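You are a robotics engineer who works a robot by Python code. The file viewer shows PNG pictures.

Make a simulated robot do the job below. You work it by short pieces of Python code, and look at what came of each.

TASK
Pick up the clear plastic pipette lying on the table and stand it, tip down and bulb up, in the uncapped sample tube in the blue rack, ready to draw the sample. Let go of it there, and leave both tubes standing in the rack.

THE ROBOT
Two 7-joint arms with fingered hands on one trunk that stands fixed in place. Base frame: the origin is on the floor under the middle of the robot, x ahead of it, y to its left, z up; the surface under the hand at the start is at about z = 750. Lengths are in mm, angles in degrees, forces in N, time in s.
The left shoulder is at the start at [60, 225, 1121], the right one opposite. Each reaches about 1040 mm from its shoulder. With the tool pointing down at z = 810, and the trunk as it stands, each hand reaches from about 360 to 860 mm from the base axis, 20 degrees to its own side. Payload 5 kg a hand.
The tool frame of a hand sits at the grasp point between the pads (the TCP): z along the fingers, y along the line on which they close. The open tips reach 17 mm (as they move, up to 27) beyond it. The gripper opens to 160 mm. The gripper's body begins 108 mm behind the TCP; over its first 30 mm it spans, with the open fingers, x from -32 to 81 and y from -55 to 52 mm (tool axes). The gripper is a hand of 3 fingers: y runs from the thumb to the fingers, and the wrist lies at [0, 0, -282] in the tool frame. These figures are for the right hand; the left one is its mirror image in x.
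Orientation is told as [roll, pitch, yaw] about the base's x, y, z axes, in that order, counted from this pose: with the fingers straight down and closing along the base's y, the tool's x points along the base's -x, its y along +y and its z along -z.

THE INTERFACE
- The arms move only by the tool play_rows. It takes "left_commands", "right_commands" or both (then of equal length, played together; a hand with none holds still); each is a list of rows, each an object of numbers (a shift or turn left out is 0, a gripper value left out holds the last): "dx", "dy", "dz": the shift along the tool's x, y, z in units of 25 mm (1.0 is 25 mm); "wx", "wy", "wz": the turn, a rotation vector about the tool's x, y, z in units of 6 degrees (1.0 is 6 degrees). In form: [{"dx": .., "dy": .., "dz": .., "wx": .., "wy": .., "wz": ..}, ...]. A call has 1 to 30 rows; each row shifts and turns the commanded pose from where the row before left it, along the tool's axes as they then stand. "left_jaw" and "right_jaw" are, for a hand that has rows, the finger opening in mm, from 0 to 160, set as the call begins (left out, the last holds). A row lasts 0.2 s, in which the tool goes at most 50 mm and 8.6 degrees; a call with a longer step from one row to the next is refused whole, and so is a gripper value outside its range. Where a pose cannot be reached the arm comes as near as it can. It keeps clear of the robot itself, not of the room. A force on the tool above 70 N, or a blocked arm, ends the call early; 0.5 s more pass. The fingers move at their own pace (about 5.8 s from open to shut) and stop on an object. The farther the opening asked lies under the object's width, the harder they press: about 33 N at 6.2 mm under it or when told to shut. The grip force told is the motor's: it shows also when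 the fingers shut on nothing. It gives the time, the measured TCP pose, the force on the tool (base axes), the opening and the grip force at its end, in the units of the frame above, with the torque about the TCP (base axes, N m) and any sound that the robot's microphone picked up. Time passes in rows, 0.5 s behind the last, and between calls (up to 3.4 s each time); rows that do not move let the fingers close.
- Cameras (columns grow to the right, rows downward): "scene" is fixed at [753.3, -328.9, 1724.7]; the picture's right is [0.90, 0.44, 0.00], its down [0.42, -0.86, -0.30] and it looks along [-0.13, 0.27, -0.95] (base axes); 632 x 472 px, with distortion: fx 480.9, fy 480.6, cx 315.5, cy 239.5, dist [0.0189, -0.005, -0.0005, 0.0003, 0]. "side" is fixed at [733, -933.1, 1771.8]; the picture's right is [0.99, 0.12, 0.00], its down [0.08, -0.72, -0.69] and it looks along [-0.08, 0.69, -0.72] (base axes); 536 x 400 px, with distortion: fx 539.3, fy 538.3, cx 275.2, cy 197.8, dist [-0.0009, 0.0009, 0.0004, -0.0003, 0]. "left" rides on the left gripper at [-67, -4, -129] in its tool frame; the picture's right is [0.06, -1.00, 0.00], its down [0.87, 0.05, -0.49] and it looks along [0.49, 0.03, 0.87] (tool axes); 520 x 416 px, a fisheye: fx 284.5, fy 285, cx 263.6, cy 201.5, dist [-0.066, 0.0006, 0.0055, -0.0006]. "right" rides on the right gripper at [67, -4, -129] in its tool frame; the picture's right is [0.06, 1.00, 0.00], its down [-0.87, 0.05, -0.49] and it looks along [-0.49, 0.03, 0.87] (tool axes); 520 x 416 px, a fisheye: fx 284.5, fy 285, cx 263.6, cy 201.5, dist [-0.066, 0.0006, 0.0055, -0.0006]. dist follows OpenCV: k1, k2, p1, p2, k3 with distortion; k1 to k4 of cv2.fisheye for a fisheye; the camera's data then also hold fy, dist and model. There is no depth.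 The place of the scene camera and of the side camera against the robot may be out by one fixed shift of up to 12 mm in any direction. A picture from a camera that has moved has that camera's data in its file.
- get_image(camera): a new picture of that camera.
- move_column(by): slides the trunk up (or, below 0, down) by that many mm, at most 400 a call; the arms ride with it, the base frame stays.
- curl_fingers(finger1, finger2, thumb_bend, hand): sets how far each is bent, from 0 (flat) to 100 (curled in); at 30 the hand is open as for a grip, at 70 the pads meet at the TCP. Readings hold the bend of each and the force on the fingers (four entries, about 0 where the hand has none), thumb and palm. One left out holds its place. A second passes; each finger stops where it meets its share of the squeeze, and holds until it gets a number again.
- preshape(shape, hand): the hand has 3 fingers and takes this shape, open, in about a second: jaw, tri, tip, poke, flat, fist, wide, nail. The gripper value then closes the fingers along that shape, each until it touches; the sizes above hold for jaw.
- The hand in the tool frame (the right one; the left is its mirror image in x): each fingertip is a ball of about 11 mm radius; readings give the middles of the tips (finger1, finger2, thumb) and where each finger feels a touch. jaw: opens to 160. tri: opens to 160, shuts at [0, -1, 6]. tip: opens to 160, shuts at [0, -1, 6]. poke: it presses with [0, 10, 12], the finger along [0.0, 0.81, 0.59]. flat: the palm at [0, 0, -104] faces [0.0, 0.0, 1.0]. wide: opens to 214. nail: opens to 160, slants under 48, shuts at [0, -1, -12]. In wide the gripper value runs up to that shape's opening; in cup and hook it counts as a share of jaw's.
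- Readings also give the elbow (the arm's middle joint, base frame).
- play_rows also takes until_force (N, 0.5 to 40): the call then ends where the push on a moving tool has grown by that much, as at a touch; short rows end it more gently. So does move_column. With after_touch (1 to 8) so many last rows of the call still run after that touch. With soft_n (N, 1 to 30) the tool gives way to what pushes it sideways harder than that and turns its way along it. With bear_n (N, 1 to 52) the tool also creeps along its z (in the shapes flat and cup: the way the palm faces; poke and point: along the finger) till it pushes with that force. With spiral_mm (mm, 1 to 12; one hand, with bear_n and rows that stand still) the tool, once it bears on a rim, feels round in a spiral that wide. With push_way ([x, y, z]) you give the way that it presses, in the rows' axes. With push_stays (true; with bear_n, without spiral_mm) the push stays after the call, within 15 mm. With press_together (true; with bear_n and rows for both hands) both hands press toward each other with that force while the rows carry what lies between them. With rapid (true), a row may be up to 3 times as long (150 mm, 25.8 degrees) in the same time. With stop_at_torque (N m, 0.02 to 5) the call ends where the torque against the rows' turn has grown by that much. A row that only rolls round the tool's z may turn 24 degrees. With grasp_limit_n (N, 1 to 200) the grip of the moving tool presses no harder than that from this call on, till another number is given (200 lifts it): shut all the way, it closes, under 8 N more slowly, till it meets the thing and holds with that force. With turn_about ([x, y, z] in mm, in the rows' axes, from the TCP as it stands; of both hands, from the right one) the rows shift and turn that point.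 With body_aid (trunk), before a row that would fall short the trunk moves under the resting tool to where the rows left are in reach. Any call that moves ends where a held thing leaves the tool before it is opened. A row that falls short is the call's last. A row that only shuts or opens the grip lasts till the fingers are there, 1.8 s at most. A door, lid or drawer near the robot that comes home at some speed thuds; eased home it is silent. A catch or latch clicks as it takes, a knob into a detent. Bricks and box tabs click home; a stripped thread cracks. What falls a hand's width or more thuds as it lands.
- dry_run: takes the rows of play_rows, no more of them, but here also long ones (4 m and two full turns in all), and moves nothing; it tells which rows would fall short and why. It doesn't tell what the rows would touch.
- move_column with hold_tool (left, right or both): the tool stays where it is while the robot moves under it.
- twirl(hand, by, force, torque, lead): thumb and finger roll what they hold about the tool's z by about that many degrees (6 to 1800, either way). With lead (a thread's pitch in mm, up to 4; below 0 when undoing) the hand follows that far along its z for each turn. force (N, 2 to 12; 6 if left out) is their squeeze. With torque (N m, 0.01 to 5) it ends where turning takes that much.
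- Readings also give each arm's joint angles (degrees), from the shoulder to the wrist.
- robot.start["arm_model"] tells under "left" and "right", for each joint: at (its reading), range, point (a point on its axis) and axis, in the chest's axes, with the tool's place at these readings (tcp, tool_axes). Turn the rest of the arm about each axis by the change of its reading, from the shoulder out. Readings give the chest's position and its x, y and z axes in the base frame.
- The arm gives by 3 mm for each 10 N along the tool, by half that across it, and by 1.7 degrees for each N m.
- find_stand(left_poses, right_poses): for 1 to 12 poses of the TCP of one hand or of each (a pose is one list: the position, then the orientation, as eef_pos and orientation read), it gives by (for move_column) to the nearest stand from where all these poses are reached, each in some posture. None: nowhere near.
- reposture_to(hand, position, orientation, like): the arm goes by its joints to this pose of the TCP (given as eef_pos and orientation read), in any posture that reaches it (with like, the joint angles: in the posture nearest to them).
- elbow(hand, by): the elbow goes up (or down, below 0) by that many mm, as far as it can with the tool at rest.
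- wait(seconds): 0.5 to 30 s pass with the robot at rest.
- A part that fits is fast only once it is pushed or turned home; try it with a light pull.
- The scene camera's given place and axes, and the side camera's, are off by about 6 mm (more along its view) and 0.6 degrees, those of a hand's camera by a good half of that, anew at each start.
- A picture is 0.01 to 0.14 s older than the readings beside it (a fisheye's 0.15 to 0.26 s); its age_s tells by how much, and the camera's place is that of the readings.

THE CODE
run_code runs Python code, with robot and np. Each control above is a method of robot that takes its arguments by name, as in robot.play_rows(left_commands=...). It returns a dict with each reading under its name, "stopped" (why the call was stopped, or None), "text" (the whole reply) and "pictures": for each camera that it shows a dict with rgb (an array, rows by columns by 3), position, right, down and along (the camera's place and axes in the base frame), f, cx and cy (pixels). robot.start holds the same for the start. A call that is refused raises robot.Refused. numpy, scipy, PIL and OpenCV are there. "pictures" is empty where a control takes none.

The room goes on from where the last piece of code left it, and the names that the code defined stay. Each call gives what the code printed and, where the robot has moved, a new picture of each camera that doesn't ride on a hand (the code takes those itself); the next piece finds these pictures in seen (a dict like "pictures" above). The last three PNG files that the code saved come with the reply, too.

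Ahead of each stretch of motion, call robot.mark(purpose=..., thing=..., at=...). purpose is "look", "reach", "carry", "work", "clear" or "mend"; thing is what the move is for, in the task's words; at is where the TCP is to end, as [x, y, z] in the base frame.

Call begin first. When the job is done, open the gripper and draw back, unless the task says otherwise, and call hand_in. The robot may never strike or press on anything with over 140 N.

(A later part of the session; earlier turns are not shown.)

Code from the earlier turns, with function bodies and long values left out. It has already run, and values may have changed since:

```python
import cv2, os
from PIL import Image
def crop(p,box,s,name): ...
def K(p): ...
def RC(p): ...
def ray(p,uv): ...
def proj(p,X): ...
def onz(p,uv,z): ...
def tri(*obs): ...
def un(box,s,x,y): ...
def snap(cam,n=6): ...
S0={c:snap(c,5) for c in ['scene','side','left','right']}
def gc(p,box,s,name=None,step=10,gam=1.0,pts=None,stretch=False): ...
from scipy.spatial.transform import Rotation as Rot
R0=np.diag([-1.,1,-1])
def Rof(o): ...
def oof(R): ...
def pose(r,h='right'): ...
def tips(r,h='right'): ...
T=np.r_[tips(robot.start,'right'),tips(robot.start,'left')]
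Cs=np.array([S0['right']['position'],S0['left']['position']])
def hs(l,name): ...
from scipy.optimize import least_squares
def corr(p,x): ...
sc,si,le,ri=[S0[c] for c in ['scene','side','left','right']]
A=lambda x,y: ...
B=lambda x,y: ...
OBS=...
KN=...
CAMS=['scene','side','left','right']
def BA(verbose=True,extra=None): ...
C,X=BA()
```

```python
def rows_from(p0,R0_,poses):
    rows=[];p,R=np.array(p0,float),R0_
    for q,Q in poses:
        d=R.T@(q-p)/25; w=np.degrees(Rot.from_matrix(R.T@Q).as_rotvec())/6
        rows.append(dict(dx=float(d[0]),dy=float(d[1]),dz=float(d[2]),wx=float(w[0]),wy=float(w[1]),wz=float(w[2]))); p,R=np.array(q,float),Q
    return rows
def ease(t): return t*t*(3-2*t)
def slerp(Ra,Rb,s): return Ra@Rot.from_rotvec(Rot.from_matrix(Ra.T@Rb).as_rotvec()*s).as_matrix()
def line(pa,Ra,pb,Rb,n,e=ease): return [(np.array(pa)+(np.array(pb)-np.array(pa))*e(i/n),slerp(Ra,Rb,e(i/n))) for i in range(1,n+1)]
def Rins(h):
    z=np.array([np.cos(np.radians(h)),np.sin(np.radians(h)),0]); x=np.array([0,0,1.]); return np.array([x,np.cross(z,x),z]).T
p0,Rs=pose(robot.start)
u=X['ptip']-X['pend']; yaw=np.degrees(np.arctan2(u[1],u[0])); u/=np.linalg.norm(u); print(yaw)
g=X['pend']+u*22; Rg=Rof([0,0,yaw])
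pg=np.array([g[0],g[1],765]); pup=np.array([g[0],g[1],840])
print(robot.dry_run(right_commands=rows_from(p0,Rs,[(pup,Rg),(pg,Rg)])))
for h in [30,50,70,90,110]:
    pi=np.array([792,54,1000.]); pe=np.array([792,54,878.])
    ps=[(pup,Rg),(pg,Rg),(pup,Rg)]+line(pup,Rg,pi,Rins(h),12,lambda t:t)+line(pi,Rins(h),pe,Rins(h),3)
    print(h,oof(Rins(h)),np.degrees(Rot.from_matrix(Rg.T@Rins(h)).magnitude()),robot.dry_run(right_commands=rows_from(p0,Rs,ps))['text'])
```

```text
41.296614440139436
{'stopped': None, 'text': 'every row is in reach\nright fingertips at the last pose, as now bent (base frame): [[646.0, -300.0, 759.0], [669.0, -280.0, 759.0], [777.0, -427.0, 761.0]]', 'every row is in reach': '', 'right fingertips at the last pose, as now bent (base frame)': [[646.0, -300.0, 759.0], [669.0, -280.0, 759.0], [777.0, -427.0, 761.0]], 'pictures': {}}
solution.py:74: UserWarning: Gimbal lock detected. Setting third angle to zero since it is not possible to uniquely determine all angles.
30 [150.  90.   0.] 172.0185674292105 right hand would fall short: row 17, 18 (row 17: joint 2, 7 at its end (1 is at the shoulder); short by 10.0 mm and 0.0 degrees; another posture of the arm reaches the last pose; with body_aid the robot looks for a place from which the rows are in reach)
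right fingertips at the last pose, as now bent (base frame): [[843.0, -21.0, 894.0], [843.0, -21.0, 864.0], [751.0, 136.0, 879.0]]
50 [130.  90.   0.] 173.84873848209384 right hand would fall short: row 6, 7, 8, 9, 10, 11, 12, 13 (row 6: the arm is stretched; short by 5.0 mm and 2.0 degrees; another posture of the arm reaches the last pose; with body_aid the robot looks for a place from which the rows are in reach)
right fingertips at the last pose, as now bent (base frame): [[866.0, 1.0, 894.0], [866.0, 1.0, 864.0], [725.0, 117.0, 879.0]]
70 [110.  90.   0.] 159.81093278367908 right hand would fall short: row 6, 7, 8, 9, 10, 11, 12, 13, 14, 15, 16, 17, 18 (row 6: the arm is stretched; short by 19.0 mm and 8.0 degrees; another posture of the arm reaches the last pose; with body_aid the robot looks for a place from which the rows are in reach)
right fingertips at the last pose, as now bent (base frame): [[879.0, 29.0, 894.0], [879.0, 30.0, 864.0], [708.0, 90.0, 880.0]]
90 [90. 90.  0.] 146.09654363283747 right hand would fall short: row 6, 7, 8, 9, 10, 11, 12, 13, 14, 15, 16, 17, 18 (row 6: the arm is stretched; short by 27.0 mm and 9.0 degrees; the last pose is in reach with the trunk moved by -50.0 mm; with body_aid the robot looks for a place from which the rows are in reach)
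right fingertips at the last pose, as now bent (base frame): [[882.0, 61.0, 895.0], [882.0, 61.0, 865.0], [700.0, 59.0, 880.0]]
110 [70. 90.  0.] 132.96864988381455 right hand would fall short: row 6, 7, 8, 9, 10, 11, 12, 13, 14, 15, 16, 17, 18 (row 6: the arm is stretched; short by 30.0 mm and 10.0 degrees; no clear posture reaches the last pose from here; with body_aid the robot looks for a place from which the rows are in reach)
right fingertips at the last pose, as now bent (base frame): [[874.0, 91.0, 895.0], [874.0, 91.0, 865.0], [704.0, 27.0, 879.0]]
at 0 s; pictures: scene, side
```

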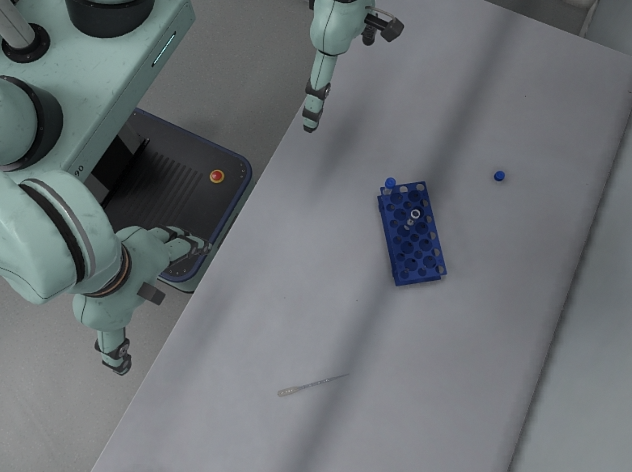

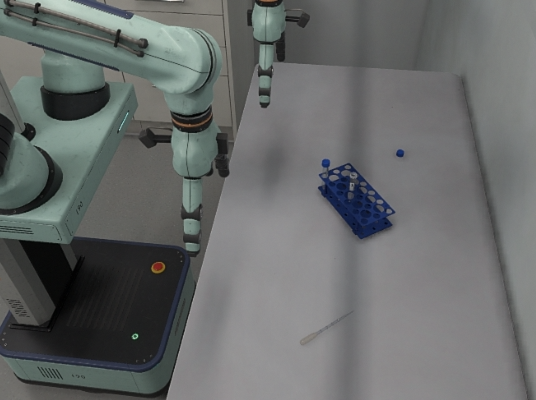

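```python
def swing_twist_path(Ra,Rb,sign):
    za,zb=Ra[:,2],Rb[:,2]; ax=np.cross(za,zb); ang=np.arctan2(np.linalg.norm(ax),za@zb); ax/=np.linalg.norm(ax)
    Sw=Rot.from_rotvec(ax*ang).as_matrix(); tw=Rot.from_matrix((Sw@Ra).T@Rb).as_rotvec()[2]
    if tw*sign<0: tw+=sign*2*np.pi
    return (lambda s,s2=None: Rot.from_rotvec(ax*ang*s).as_matrix()@Ra@Rot.from_rotvec([0,0,tw*(s if s2 is None else s2)]).as_matrix()),np.degrees(tw)
def bez(pts,t):
    pts=[np.array(p,float) for p in pts]
    while len(pts)>1: pts=[a+(b-a)*t for a,b in zip(pts[:-1],pts[1:])]
    return pts[0]
for h in [30,40,50,60,70,80]:
    f,tw=swing_twist_path(Rg,Rins(h),1)
    pi=np.array([792,54,1000.]); pe=np.array([792,54,872.])
    ps=[(pup,Rg),(pg,Rg),(pup,Rg)]+[(bez([pup,[720,-330,1000],[750,-100,1010],pi],t),f(t)) for t in np.arange(1,17)/16]+line(pi,Rins(h),pe,Rins(h),4)+[(pe-100*Rins(h)[:,2],Rins(h))]
    print(h,tw,robot.dry_run(right_commands=rows_from(p0,Rs,ps))['text'])
M=robot.start['arm_model']['right']
def FK(q,chest=np.array([0.9,0,1121.1])):
    R=np.eye(3);t=np.zeros(3);pts=[]
    for i in range(7):
        a=np.array(M['axis'][i]);a/=np.linalg.norm(a);p=np.array(M['point'][i]); pts.append(R@p+t+chest)
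        Ri=Rot.from_rotvec(a*np.radians(q[i]-M['at'][i])).as_matrix(); t=R@(p-Ri@p)+t; R=R@Ri
    return R@np.array(M['tcp'])+t+chest,R@np.array(M['tool_axes']).T,np.array(pts)
lo,hi=np.array(M['range']).T
def IK(p,R,q0):
    def r(q):
        a,Bm,_=FK(q); return np.r_[a-p,5*np.degrees(Rot.from_matrix(Bm.T@R).as_rotvec()),0.02*(q-q0)]
    s=least_squares(r,np.clip(q0,lo+.01,hi-.01),bounds=(lo,hi)); return s.x,np.linalg.norm(s.fun[:6])
h=55; f,tw=swing_twist_path(Rg,Rins(h),1)
ps=line(p0,Rs,pup,Rg,5)+[(pg,Rg),(pup,Rg)]+[(bez([pup,[720,-330,1000],[750,-100,1010],pi],t),f(t)) for t in np.arange(1,17)/16]+line(pi,Rins(h),pe,Rins(h),4)
q=np.array(M['at'])
for p,R in ps:
    q,e=IK(p,R,q); pts=FK(q)[2]; print(p.round(),q.round(),round(e,1),pts[3].round(),pts[5].round(),(p-125*R[:,0]).round())
```

```text
30 191.29661444013945 every row is in reach
right fingertips at the last pose, as now bent (base frame): [[757.0, -71.0, 889.0], [757.0, -70.0, 859.0], [664.0, 86.0, 874.0]]
40 181.2966144401394 every row is in reach
right fingertips at the last pose, as now bent (base frame): [[779.0, -75.0, 888.0], [779.0, -75.0, 858.0], [660.0, 63.0, 873.0]]
50 171.29661444013942 every row is in reach
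right fingertips at the last pose, as now bent (base frame): [[801.0, -75.0, 888.0], [801.0, -75.0, 858.0], [661.0, 40.0, 873.0]]
60 161.29661444013942 every row is in reach
right fingertips at the last pose, as now bent (base frame): [[824.0, -72.0, 888.0], [824.0, -72.0, 858.0], [665.0, 18.0, 873.0]]
70 151.29661444013945 every row is in reach
right fingertips at the last pose, as now bent (base frame): [[845.0, -64.0, 889.0], [845.0, -64.0, 859.0], [673.0, -4.0, 874.0]]
80 141.29661444013945 every row is in reach
right fingertips at the last pose, as now bent (base frame): [[865.0, -53.0, 888.0], [865.0, -53.0, 858.0], [685.0, -24.0, 873.0]]
[ 543. -325. 1078.] [  -3.   16.   -5.  100.  -42.   77. -109.] 0.0 [ 207. -350. 1476.] [ 543. -325. 1360.] [ 667. -316. 1078.]
[ 591. -334. 1012.] [   2.   25.   -3.   95.  -41.   70. -118.] 0.0 [ 268. -353. 1443.] [ 591. -334. 1294.] [ 712. -303. 1012.]
[ 648. -345.  934.] [   7.   38.   -1.   86.  -41.   65. -129.] 0.0 [ 336. -358. 1385.] [ 648. -345. 1215.] [ 760. -289.  934.]
[ 696. -354.  868.] [  10.   49.    1.   74.  -43.   65. -141.] 0.0 [ 385. -360. 1320.] [ 697. -354. 1149.] [ 796. -279.  868.]
[ 717. -358.  840.] [  12.   54.    1.   68.  -43.   66. -146.] 0.0 [ 403. -359. 1288.] [ 717. -358. 1122.] [ 811. -275.  840.]
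[ 717. -358.  765.] [  14.   61.    1.   67.  -43.   59. -143.] 0.0 [ 420. -361. 1243.] [ 717. -358. 1047.] [ 811. -275.  765.]
[ 717. -358.  840.] [  12.   54.    2.   68.  -43.   66. -146.] 0.0 [ 403. -359. 1288.] [ 717. -358. 1122.] [ 811. -275.  840.]
[ 718. -350.  868.] [  13.   50.    3.   72.  -38.   63. -138.] 0.0 [ 385. -372. 1311.] [ 702. -373. 1149.] [ 825. -287.  879.]
[ 719. -338.  893.] [  14.   47.    4.   75.  -32.   60. -130.] 0.0 [ 370. -382. 1328.] [ 688. -383. 1170.] [ 835. -296.  913.]
[ 721. -323.  915.] [  16.   44.    6.   77.  -26.   57. -123.] 0.0 [ 356. -389. 1342.] [ 674. -390. 1185.] [ 842. -304.  941.]
[ 724. -303.  934.] [  17.   41.    7.   80.  -19.   54. -115.] 0.0 [ 344. -395. 1353.] [ 662. -392. 1194.] [ 846. -308.  961.]
[ 727. -281.  950.] [  18.   40.    9.   83.  -12.   50. -108.] 0.0 [ 335. -399. 1361.] [ 651. -390. 1198.] [ 847. -309.  974.]
[ 731. -256.  964.] [  19.   39.   11.   86.   -4.   46. -101.] 0.0 [ 328. -403. 1365.] [ 641. -384. 1198.] [ 845. -305.  980.]
[ 735. -229.  975.] [ 20.  38.  13.  89.   5.  42. -96.] 0.0 [ 324. -407. 1367.] [ 633. -375. 1193.] [ 841. -295.  980.]
[ 740. -199.  984.] [ 22.  38.  16.  91.  13.  38. -91.] 0.0 [ 323. -412. 1364.] [ 626. -362. 1183.] [ 835. -279.  973.]
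[ 745. -168.  991.] [ 24.  39.  20.  94.  23.  33. -87.] 0.0 [ 326. -419. 1356.] [ 620. -347. 1169.] [ 829. -256.  962.]
[ 751. -137.  996.] [ 26.  42.  25.  96.  32.  29. -85.] 0.0 [ 332. -428. 1341.] [ 616. -329. 1152.] [ 823. -227.  948.]
[ 757. -104. 1000.] [ 29.  46.  32.  97.  42.  24. -83.] 0.0 [ 341. -440. 1317.] [ 614. -308. 1132.] [ 816. -190.  932.]
[ 763.  -71. 1002.] [ 33.  51.  40.  98.  51.  19. -84.] 0.0 [ 352. -454. 1281.] [ 614. -285. 1110.] [ 810. -148.  915.]
[ 770.  -39. 1003.] [ 37.  59.  48.  98.  59.  14. -85.] 0.0 [ 365. -466. 1230.] [ 615. -260. 1084.] [ 805. -101.  900.]
[ 777.   -7. 1003.] [ 39.  69.  57.  97.  66.   9. -86.] 0.0 [ 377. -472. 1164.] [ 618. -233. 1057.] [800. -51. 888.]
[ 784.   24. 1002.] [ 40.  79.  64.  95.  70.   6. -87.] 0.0 [ 386. -462. 1096.] [ 623. -205. 1029.] [796.   1. 879.]
[ 792.   54. 1000.] [ 39.  87.  67.  91.  72.   8. -86.] 0.0 [ 395. -439. 1048.] [ 630. -177. 1000.] [792.  54. 875.]
[792.  54. 980.] [ 39.  88.  65.  90.  71.  10. -87.] 0.0 [ 395. -436. 1041.] [ 630. -177.  980.] [792.  54. 855.]
[792.  54. 936.] [ 39.  90.  61.  87.  66.  15. -87.] 0.0 [ 396. -428. 1025.] [ 630. -177.  936.] [792.  54. 811.]
[792.  54. 892.] [ 38.  93.  57.  84.  62.  21. -87.] 0.0 [ 396. -418. 1007.] [ 630. -177.  892.] [792.  54. 767.]
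[792.  54. 872.] [ 38.  94.  56.  81.  60.  23. -87.] 0.0 [ 396. -412.  999.] [ 630. -177.  872.] [792.  54. 747.]
at 0 s; pictures: scene, side
```

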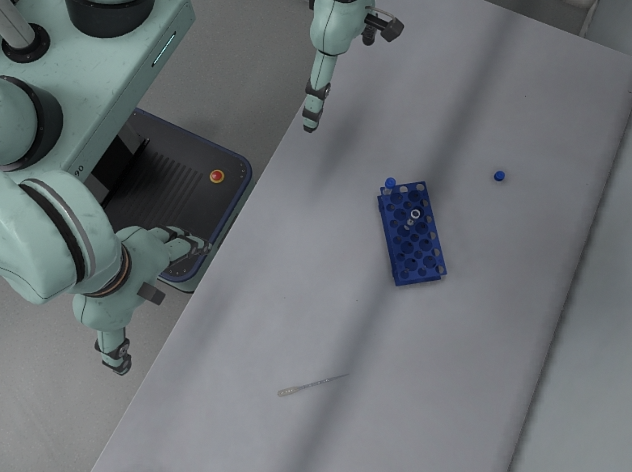

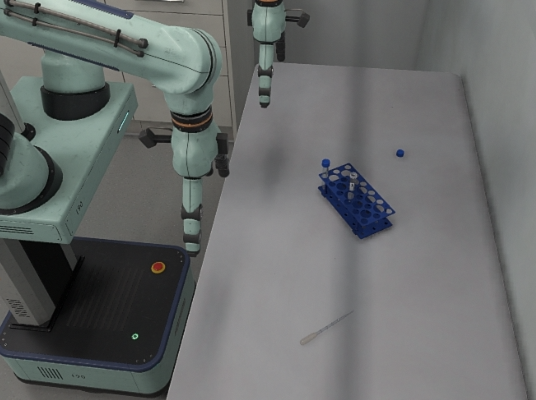

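```python
def show(r):
    print('stopped',r['stopped'])
    for k,v in r.items():
        if k.startswith('right') or k in('time_s','chest position') or (not k.startswith('left') and k not in('text','pictures','stopped','chest axes')): print(' ',k,v)
pup=np.array([g[0],g[1],800.])
robot.mark(purpose='reach',thing='clear plastic pipette',at=pup.tolist())
r=robot.preshape(shape='nail',hand='right'); show(r)
p,R=pose(r)
r=robot.play_rows(right_commands=rows_from(p,R,[(bez([p,[pup[0]-20,pup[1],980],pup],ease(t)),slerp(R,Rg,ease(t))) for t in np.arange(1,23)/22]),right_jaw=26); show(r)
def sn(c,n=5):
    p=snap(c,n); p['cam']=c; return p
H1=sn('right'); r1=r
print(H1['position'],H1['along'])
gc(H1,(0,0,520,416),2,'a.png',step=50,pts=proj(corr(H1,C['right']),np.r_[tips(r),[X['pend'],X['pneck'],X['ptip']]]))
```

```text
stopped None
  time_s 0.9
  right_eef_pos [522.6, -321.0, 1106.1]
  right_orientation [0.0, 0.0, 0.0]
  right_force [0.3, -0.1, 0.4]
  right_torque [0.0, 0.01, 0.0]
  right_width 159.7
  right_gripper_force 0.1
  right_shape nail
  right_bend [30.0, 30.0, 30.0]
  right_finger forces [0.0, 0.0, 0.0, 0.1, 0.0, 0.0]
  right_fingertips [[14.9, 90.6, 6.7], [-15.2, 89.7, 7.2], [-0.2, -92.1, 5.3]]
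  right_joint angles [-4.6, 12.0, -5.2, 100.6, -43.6, 81.1, -105.9]
  right_elbow [182.0, -352.1, 1483.2]
  trunk travel left (down, up) [-509.0, 81.0]
  chest position [0.9, 0.0, 1121.1]
stopped None
  time_s 5.7
  right_eef_pos [716.8, -358.1, 799.7]
  right_orientation [0.2, -0.3, 41.1]
  right_force [-0.2, -0.7, -0.1]
  right_torque [-0.01, -0.01, -0.01]
  right_width 24.7
  right_gripper_force 0.0
  right_shape nail
  right_bend [69.0, 69.0, 54.0]
  right_finger forces [0.0, 0.0, 0.1, 0.0, 0.1, 0.1]
  right_fingertips [[15.2, 23.1, -10.7], [-15.0, 22.8, -10.9], [0.8, -24.2, -12.4]]
  right_joint angles [12.9, 57.7, 1.6, 67.5, -42.9, 62.6, -144.6]
  right_elbow [410.2, -360.9, 1264.7]
  right joints allow a turn about the tool's z of [360.0, -30.0]
  trunk travel left (down, up) [-509.0, 81.0]
  chest position [1.0, 0.0, 1121.1]
[ 669.4 -406.3  930.3] [ 0.35  0.35 -0.87]
at 6 s; pictures: scene, side, a.png
```

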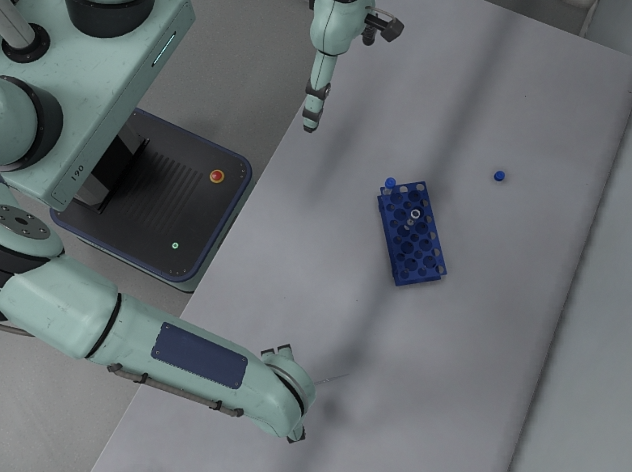

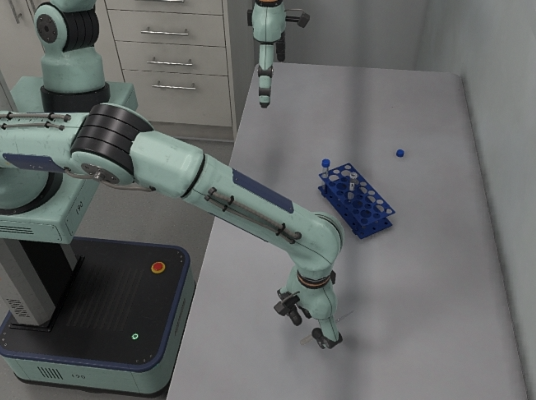

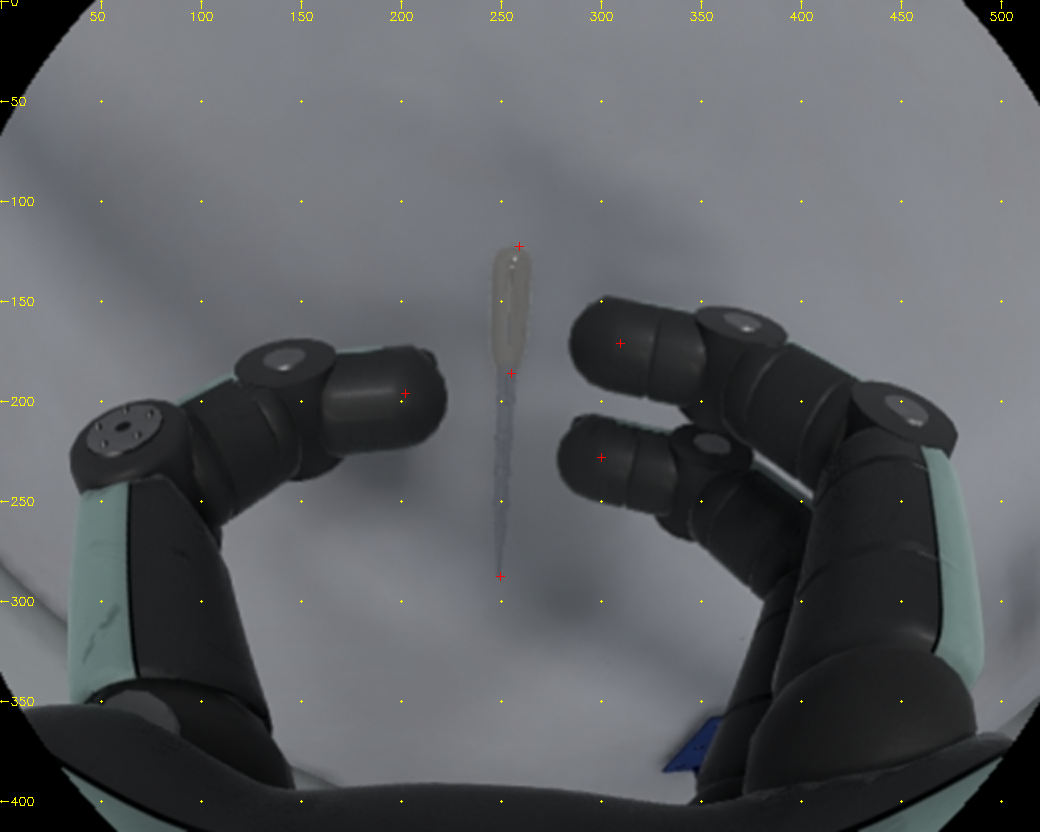

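```python
gc(H1,(170,110,340,300),6,'a.png',gam=.7)
hs([gc(H1,(230,115,280,200),11,stretch=True),gc(H1,(230,215,275,300),11,stretch=True),gc(H1,(320,350,365,395),8,gam=.7)],'b.png')
s1=sn('side');c1=sn('scene')
hs([gc(s1,(265,270,365,360),9,gam=.7,pts=proj(corr(s1,C['side']),tips(r))),gc(c1,(165,235,190,260),9)],'c.png')
```

```text
at 6 s; pictures: a.png, b.png, c.png
```

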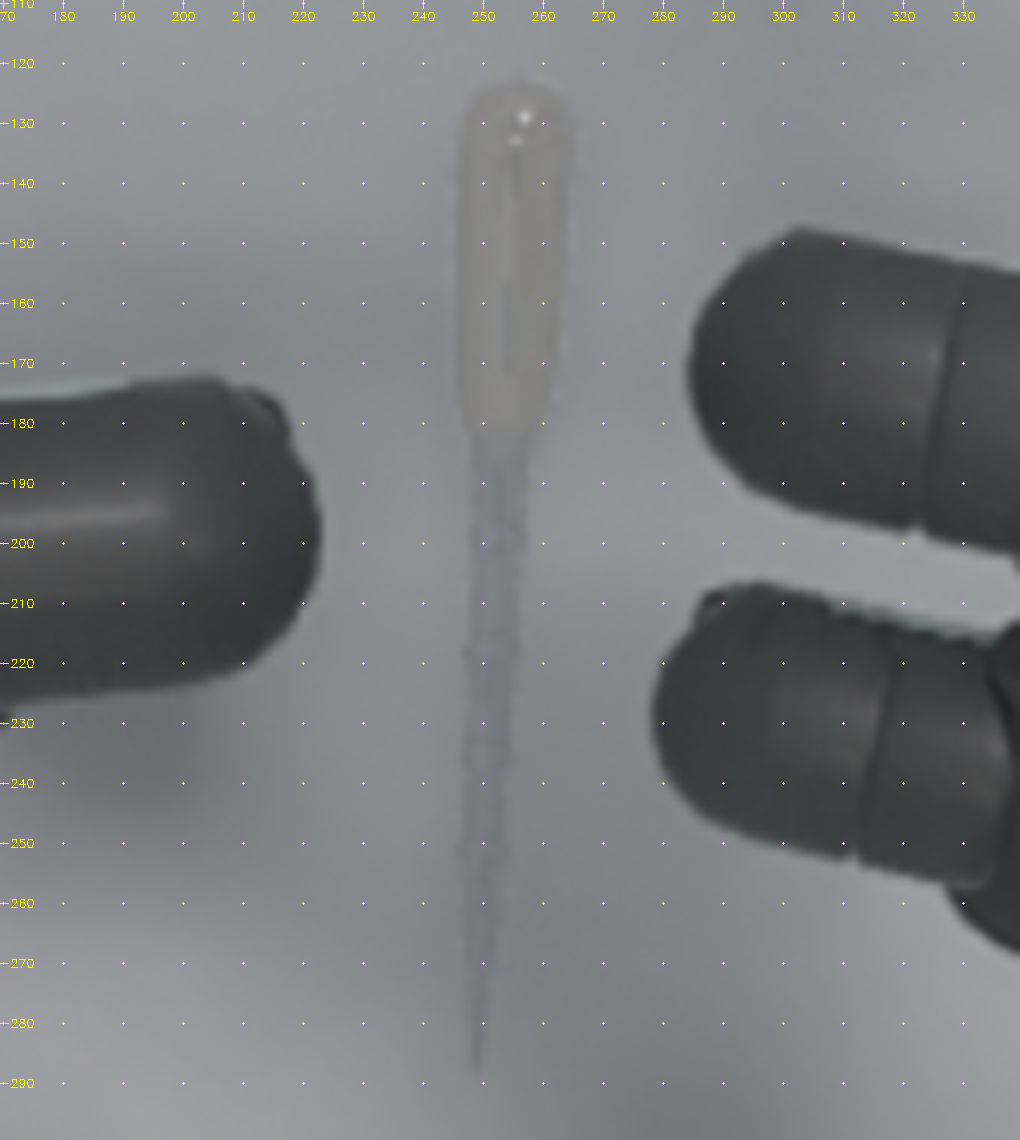

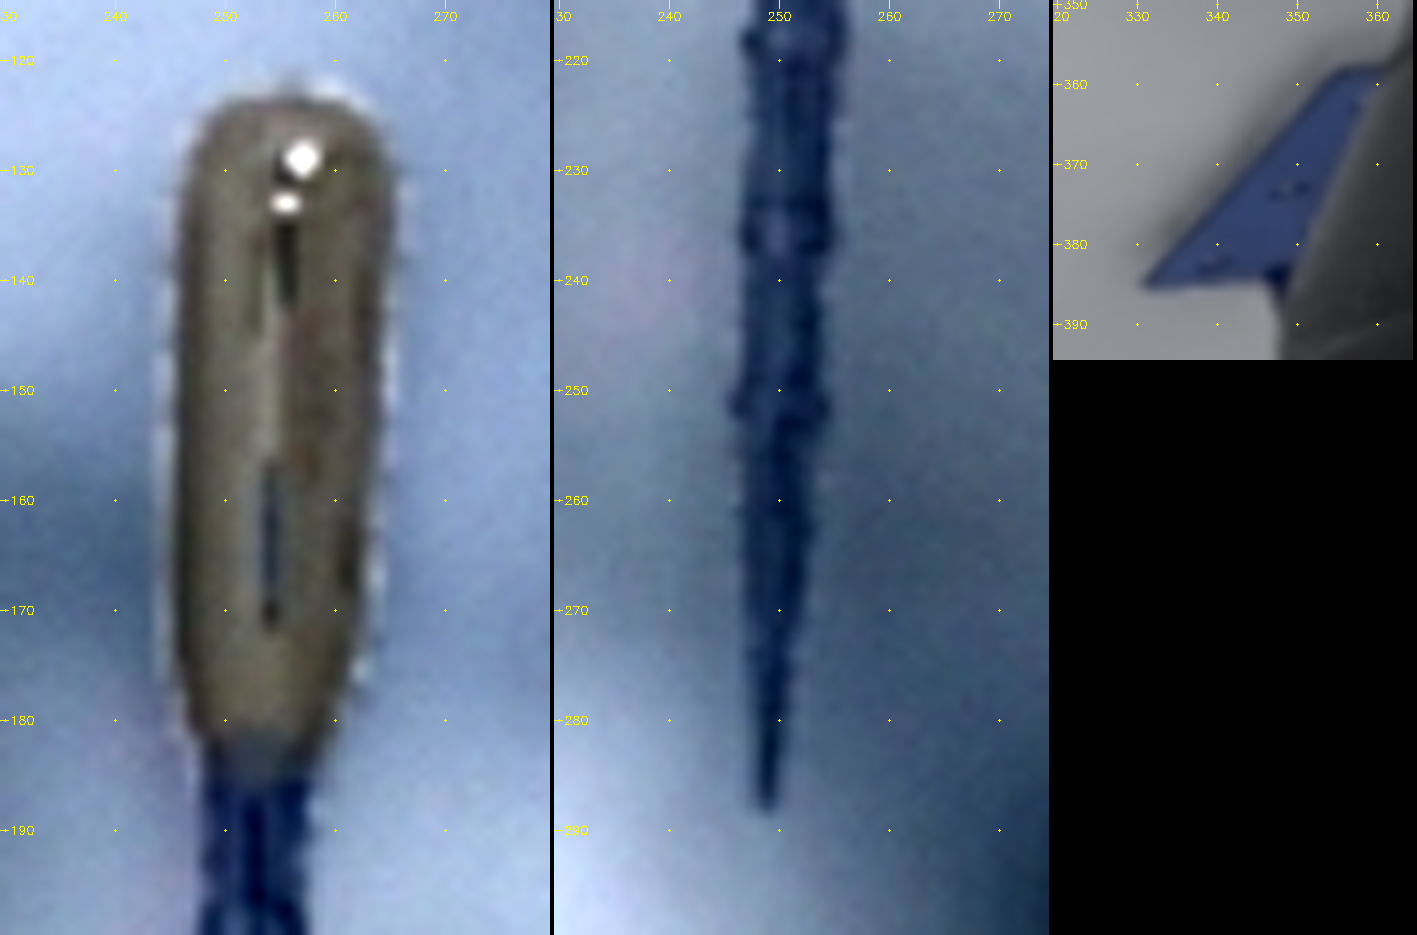

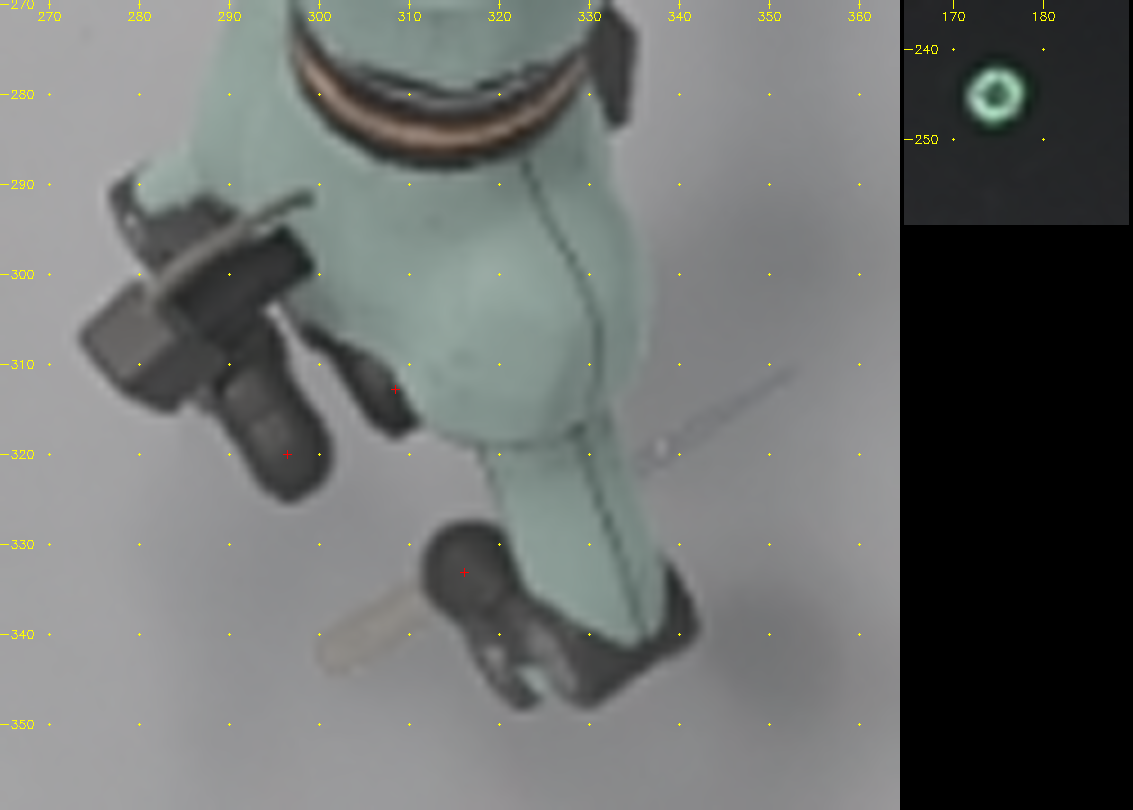

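```python
T1=tips(r1)
OBS['pend'].append((H1,(255.9,123),.8)); OBS['pneck'].append((H1,(253,184),1.5)); OBS['ptip'].append((H1,(248.9,288.2),.6))
OBS['b3'].append((H1,(330,385.6),1)); OBS['led'].append((sc,(174.7,245.1),.5))
KN+=[(T1[0],H1,(308,171.5),1.5),(T1[1],H1,(299.7,228.5),1.5),(T1[2],H1,(197.5,198),1.5),(T1[0],si,(296.7,320.2),.5),(T1[2],si,(316.6,332.7),.5)]
C,X=BA()
p,R=pose(r1); Hc=corr(H1,C['right'])
for n in ['pend','pneck','ptip']: print(n,R.T@(X[n]-p))
for v,a,b in [(126,248.5,262.8),(130,246.5,264.8),(140,245.6,265),(150,245.2,264.3),(160,245.2,263.8),(170,245.4,262.6),(175,246,261.5),(180,247,260),(185,248,258),(198,247.8,257.3),(225,247.4,255)]:
    A_,B_=[R.T@(onz(Hc,(w,v),X['pend'][2])-p) for w in(a,b)]; print(v,(A_+B_)/2,np.linalg.norm(A_-B_))
```

```text
cost 26.309335810557723 82
[ 0.01  0.01 -0.02 -0.    0.39  0.6   0.23 -0.55 -0.    1.09 -1.09 -0.03
 -1.81  0.17 -0.69 -2.59 -0.56 -0.3   0.8   0.09 -0.2   0.08  0.37 -0.39
 -0.16 -0.33  0.32  0.16 -0.44 -0.03  0.14  0.04 -0.34  0.33  0.28  0.28
  0.03  0.23 -0.06 -0.37 -0.03 -0.28 -0.42 -0.2   0.3  -0.    0.44  0.3
  0.57  0.35 -0.16  0.52  0.13  0.24  0.56 -0.26 -0.68  0.46 -0.22  0.81
  0.46  0.26 -0.38  0.31  0.09  0.53  0.04 -0.18 -0.03 -0.19 -0.12  0.06
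 -0.08 -0.08  0.36 -0.17  0.13  0.42  0.31  0.21  0.46 -0.34  0.18  0.26
  0.04  0.81  0.43  0.05  0.15 -0.11 -0.98 -0.21 -1.1   0.44  0.63 -0.16
  0.37  0.03 -0.46  0.54  0.34 -0.57  0.6  -1.37  0.95 -0.37  0.74 -0.91
 -0.21  1.17  0.03  0.35  0.76 -1.28 -0.16  0.07 -0.81  0.43  1.22 -0.8
 -0.18 -0.7  -0.72  0.48 -0.03 -0.49 -1.43 -0.55  0.86  0.06 -1.01 -0.91
 -0.55  0.18 -0.91  0.17 -0.35 -0.62 -0.66 -0.4  -0.18  0.59  1.42 -0.
  1.54 -0.23  1.16  0.5 ]
scene [ -0.25  -3.93 -17.18  -0.33   0.51   0.03]
side [-8.12 -7.28 -6.59  0.11 -0.55  0.1 ]
left [-1.04 -1.85 -3.98 -0.14 -0.06  0.21]
right [ 4.25 -0.    9.24 -0.08  0.4   0.17]
tube [792.72  53.54 848.28] [1.07 2.56 3.81]
cap [721.8   91.91 851.88] [0.99 1.42 2.35]
r1 [703.26  96.71 798.99] [1.02 1.38 2.44]
r2 [783.96 151.95 799.92] [1.25 3.32 4.58]
r3 [900.86 -17.69 801.59] [1.21 1.81 2.62]
r4 [822.25 -73.71 804.89] [1.04 2.03 3.53]
b4 [822.16 -72.15 753.03] [1.11 1.67 2.71]
b3 [901.23 -17.59 754.25] [1.18 1.87 2.43]
loose [930.91 260.69 753.09] [2.15 6.47 6.92]
pend [ 700.65 -372.6   755.23] [0.65 0.71 2.23]
pneck [ 733.24 -343.84  751.91] [1.04 1.07 2.51]
ptip [ 809.83 -276.12  750.15] [1.   1.12 1.73]
estop [167.77 136.45 252.85] [3.55 3.78 7.61]
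led [ 168.77 -134.64  255.29] [3.14 2.65 6.68]
pend [21.94 -0.46 44.35]
pneck [-21.51  -0.23  47.9 ]
ptip [-123.73    0.45   50.21]
126 [19.89 -0.77 44.36] 8.618886477498322
130 [17.36 -0.62 44.37] 11.081663579395904
140 [10.92 -0.47 44.41] 11.892122054214619
150 [ 4.34 -0.45 44.44] 11.864662730126495
160 [-2.38 -0.25 44.48] 11.720920109885302
170 [-9.28 -0.2  44.52] 11.008032187191862
175 [-12.8   -0.18  44.53] 10.00134717039775
180 [-16.38  -0.16  44.55] 8.459426973560463
185 [-20.03  -0.31  44.57] 6.564909304490645
198 [-29.78  -0.14  44.62] 6.39125679160971
225 [-51.79  -0.11  44.74] 5.421402361380047
at 6 s; pictures: none, as the robot has not moved
```

```python
p,R=pose(r1)
u=X['ptip']-X['pend']; u[2]=0; u/=np.linalg.norm(u); yaw=np.degrees(np.arctan2(u[1],u[0])); Rg=Rof([0,0,yaw])
g=X['pend']+u*24+Rg[:,1]*0.5; pg=np.array([g[0],g[1],755.]); print(pg,yaw)
robot.mark(purpose='reach',thing='clear plastic pipette',at=[g[0],g[1],750.])
r=robot.play_rows(right_commands=rows_from(p,R,line(p,R,pg,Rg,7))); show(r)
r=robot.play_rows(right_commands=[{}]*4,bear_n=3); show(r)
H2=sn('right'); r2=r
gc(H2,(150,110,360,340),5,'a.png',gam=.7,pts=proj(corr(H2,C['right']),np.r_[tips(r),[X['pend'],X['pneck'],X['ptip']]]))
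```

```text
[ 718.3  -356.33  755.  ] 41.46403132562328
stopped None
  time_s 7.5
  right_eef_pos [718.1, -356.8, 756.0]
  right_orientation [-0.1, 0.5, 41.5]
  right_force [-0.1, -1.2, 0.0]
  right_torque [0.03, -0.03, 0.02]
  right_width 24.7
  right_gripper_force 0.0
  right_shape nail
  right_bend [69.0, 69.0, 54.0]
  right_finger forces [0.0, 0.0, 0.0, 0.0, 0.1, 0.0]
  right_fingertips [[15.2, 23.1, -10.7], [-15.0, 22.8, -10.9], [0.8, -24.2, -12.4]]
  right_joint angles [13.4, 62.3, 1.1, 65.5, -43.3, 59.7, -143.3]
  right_elbow [424.3, -356.9, 1234.1]
  right joints allow a turn about the tool's z of [360.0, -30.0]
  trunk travel left (down, up) [-509.0, 81.0]
  chest position [1.1, 0.0, 1121.1]
stopped None
  time_s 8.6
  right_eef_pos [717.7, -356.1, 751.8]
  right_orientation [-0.1, 0.5, 41.5]
  right_force [0.0, -0.7, 1.1]
  right_mean force [-0.13, -0.17, -0.26]
  right_torque [-0.01, -0.03, 0.0]
  right_width 24.7
  right_gripper_force 0.1
  right_shape nail
  right_bend [69.0, 69.0, 54.0]
  right_finger forces [0.0, 0.1, 0.1, 0.0, 0.0, 0.0]
  right_fingertips [[15.2, 23.1, -10.7], [-15.0, 22.8, -10.9], [0.8, -24.2, -12.4]]
  right_joint angles [13.5, 62.7, 1.1, 65.4, -43.3, 59.3, -143.1]
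  right_elbow [425.2, -357.1, 1231.6]
  right joints allow a turn about the tool's z of [360.0, -30.0]
  trunk travel left (down, up) [-509.0, 81.0]
  chest position [0.9, 0.0, 1121.1]
at 9 s; pictures: scene, side, a.png
```

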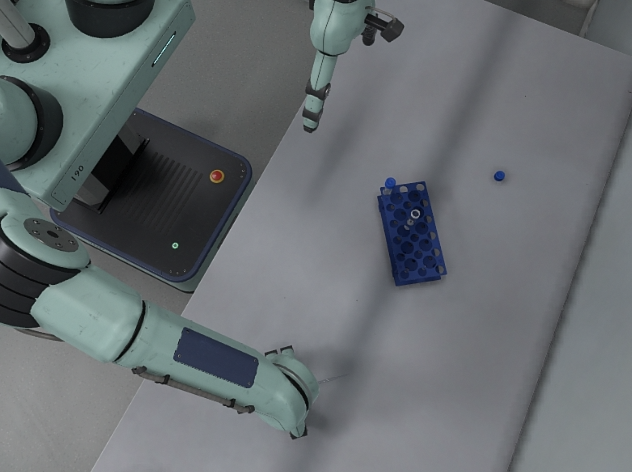

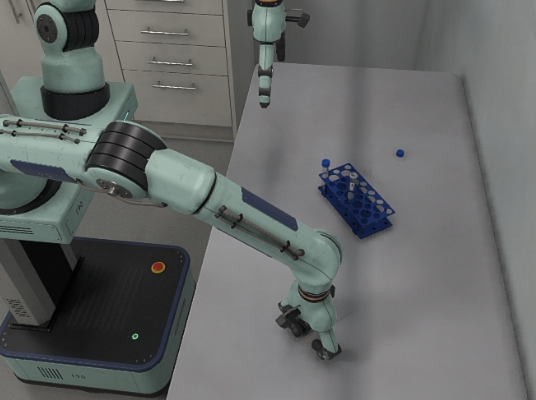

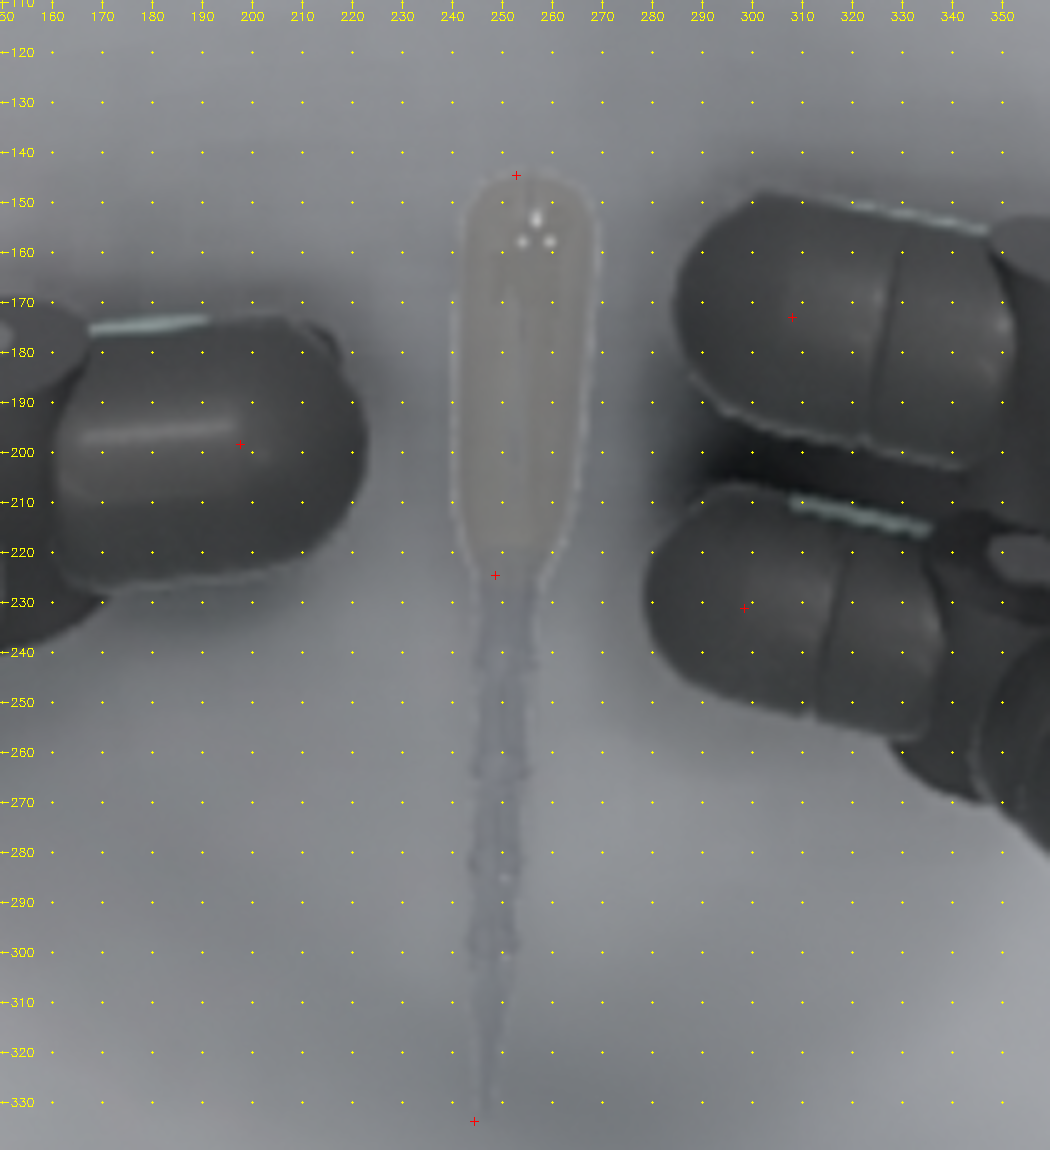

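```python
r=robot.play_rows(right_commands=[{}]*5,bear_n=3); show(r)
if r['right_force'][2]>1.5:
    r=robot.play_rows(right_commands=[{}]*10,bear_n=3,right_jaw=0,grasp_limit_n=5); show(r)
H3=sn('right'); r3=r
gc(H3,(150,110,360,340),5,'a.png',gam=.7,pts=proj(corr(H3,C['right']),np.r_[tips(r),[X['pend'],X['pneck'],X['ptip']]]))
```

```text
stopped None
  time_s 10.1
  right_eef_pos [718.5, -356.8, 749.1]
  right_orientation [-0.1, 0.4, 41.5]
  right_force [-0.5, -0.2, 3.7]
  right_mean force [-0.22, 0.27, 1.65]
  right_torque [0.02, 0.01, -0.02]
  right_width 26.4
  right_gripper_force 0.1
  right_shape nail
  right_bend [69.0, 69.0, 54.0]
  right_finger forces [0.5, 1.5, 0.1, 0.0, 0.3, 0.0]
  right_fingertips [[14.7, 23.3, -12.3], [-14.8, 22.9, -11.5], [0.8, -24.2, -12.4]]
  right_touch [[10.7, 18.5, -1.7], [-18.3, 19.0, -2.2], [-0.2, -25.5, -2.4]]
  right_joint angles [13.7, 63.0, 1.1, 65.2, -43.3, 59.1, -143.1]
  right_elbow [424.9, -357.5, 1224.1]
  right joints allow a turn about the tool's z of [360.0, -30.0]
  trunk travel left (down, up) [-509.0, 81.0]
  chest position [0.8, 0.1, 1121.1]
stopped None
  time_s 13.3
  right_eef_pos [718.4, -356.5, 748.7]
  right_orientation [0.0, 0.4, 41.5]
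  right_force [-0.6, 1.2, 1.0]
  right_mean force [-0.65, 0.18, 2.75]
  right_torque [0.04, 0.03, 0.01]
  right_width 3.8
  right_gripper_force 4.8
  right_shape nail
  right_bend [74.0, 74.0, 60.0]
  right_finger forces [2.0, 3.8, 0.1, 0.1, 2.7, 0.0]
  right_fingertips [[14.7, 10.9, -11.7], [-14.7, 11.5, -12.7], [0.0, -14.0, -14.0]]
  right_touch [[14.2, 4.3, -9.0], [-14.8, 7.8, -5.9], [1.0, -5.6, -11.3]]
  right_joint angles [13.7, 63.1, 1.1, 65.2, -43.3, 59.0, -143.1]
  right_elbow [424.9, -357.5, 1224.1]
  right joints allow a turn about the tool's z of [360.0, -30.0]
  trunk travel left (down, up) [-509.0, 81.0]
  chest position [0.7, 0.1, 1121.1]
at 13 s; pictures: scene, side, a.png
```

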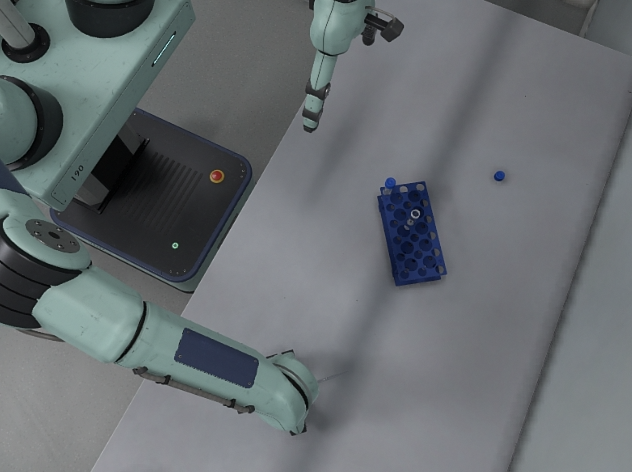

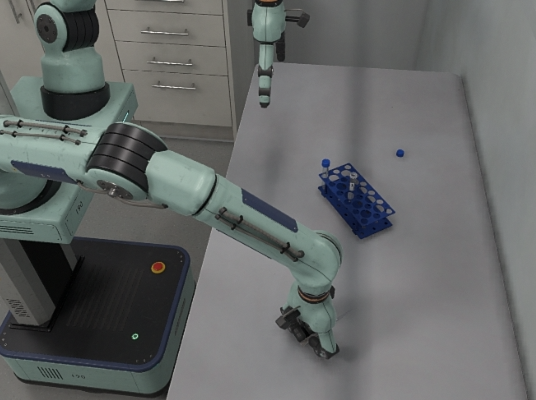

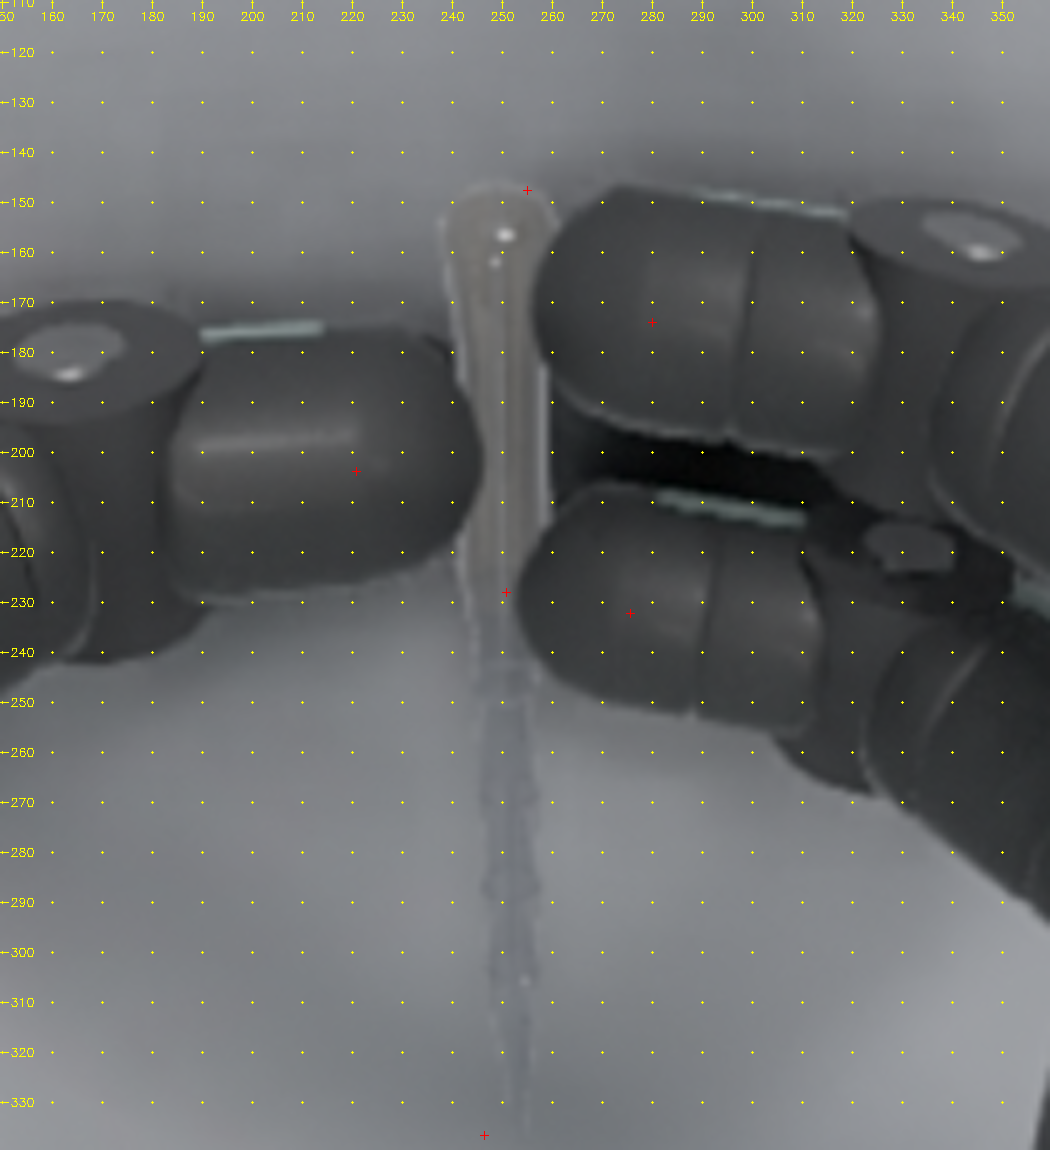

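```python
r=robot.play_rows(right_commands=[{}]*3,grasp_limit_n=1.8); show(r)
H4=sn('right'); r4=r
gc(H4,(150,110,360,350),5,'a.png',gam=.7,pts=proj(corr(H4,C['right']),np.r_[tips(r),[X['pend'],X['pneck'],X['ptip']]]))
```

```text
stopped None
  time_s 14.1
  right_eef_pos [718.4, -356.6, 749.0]
  right_orientation [0.0, 0.4, 41.5]
  right_force [-0.5, -0.2, 3.6]
  right_mean force [-0.89, 0.57, 3.48]
  right_torque [0.0, -0.01, -0.01]
  right_width 3.5
  right_gripper_force 2.1
  right_shape nail
  right_bend [74.0, 74.0, 60.0]
  right_finger forces [2.6, 2.6, 0.1, 0.1, 3.5, 0.0]
  right_fingertips [[14.7, 10.9, -11.7], [-14.7, 11.5, -12.7], [0.4, -15.6, -14.3]]
  right_touch [[15.5, 5.9, -6.8], [-15.3, 4.9, -5.8], [0.1, -7.4, -9.1]]
  right_joint angles [13.6, 63.0, 1.1, 65.2, -43.3, 59.1, -143.1]
  right_elbow [424.9, -357.5, 1224.1]
  right joints allow a turn about the tool's z of [360.0, -30.0]
  trunk travel left (down, up) [-509.0, 81.0]
  chest position [0.7, 0.2, 1121.1]
at 14 s; pictures: scene, side, a.png
```

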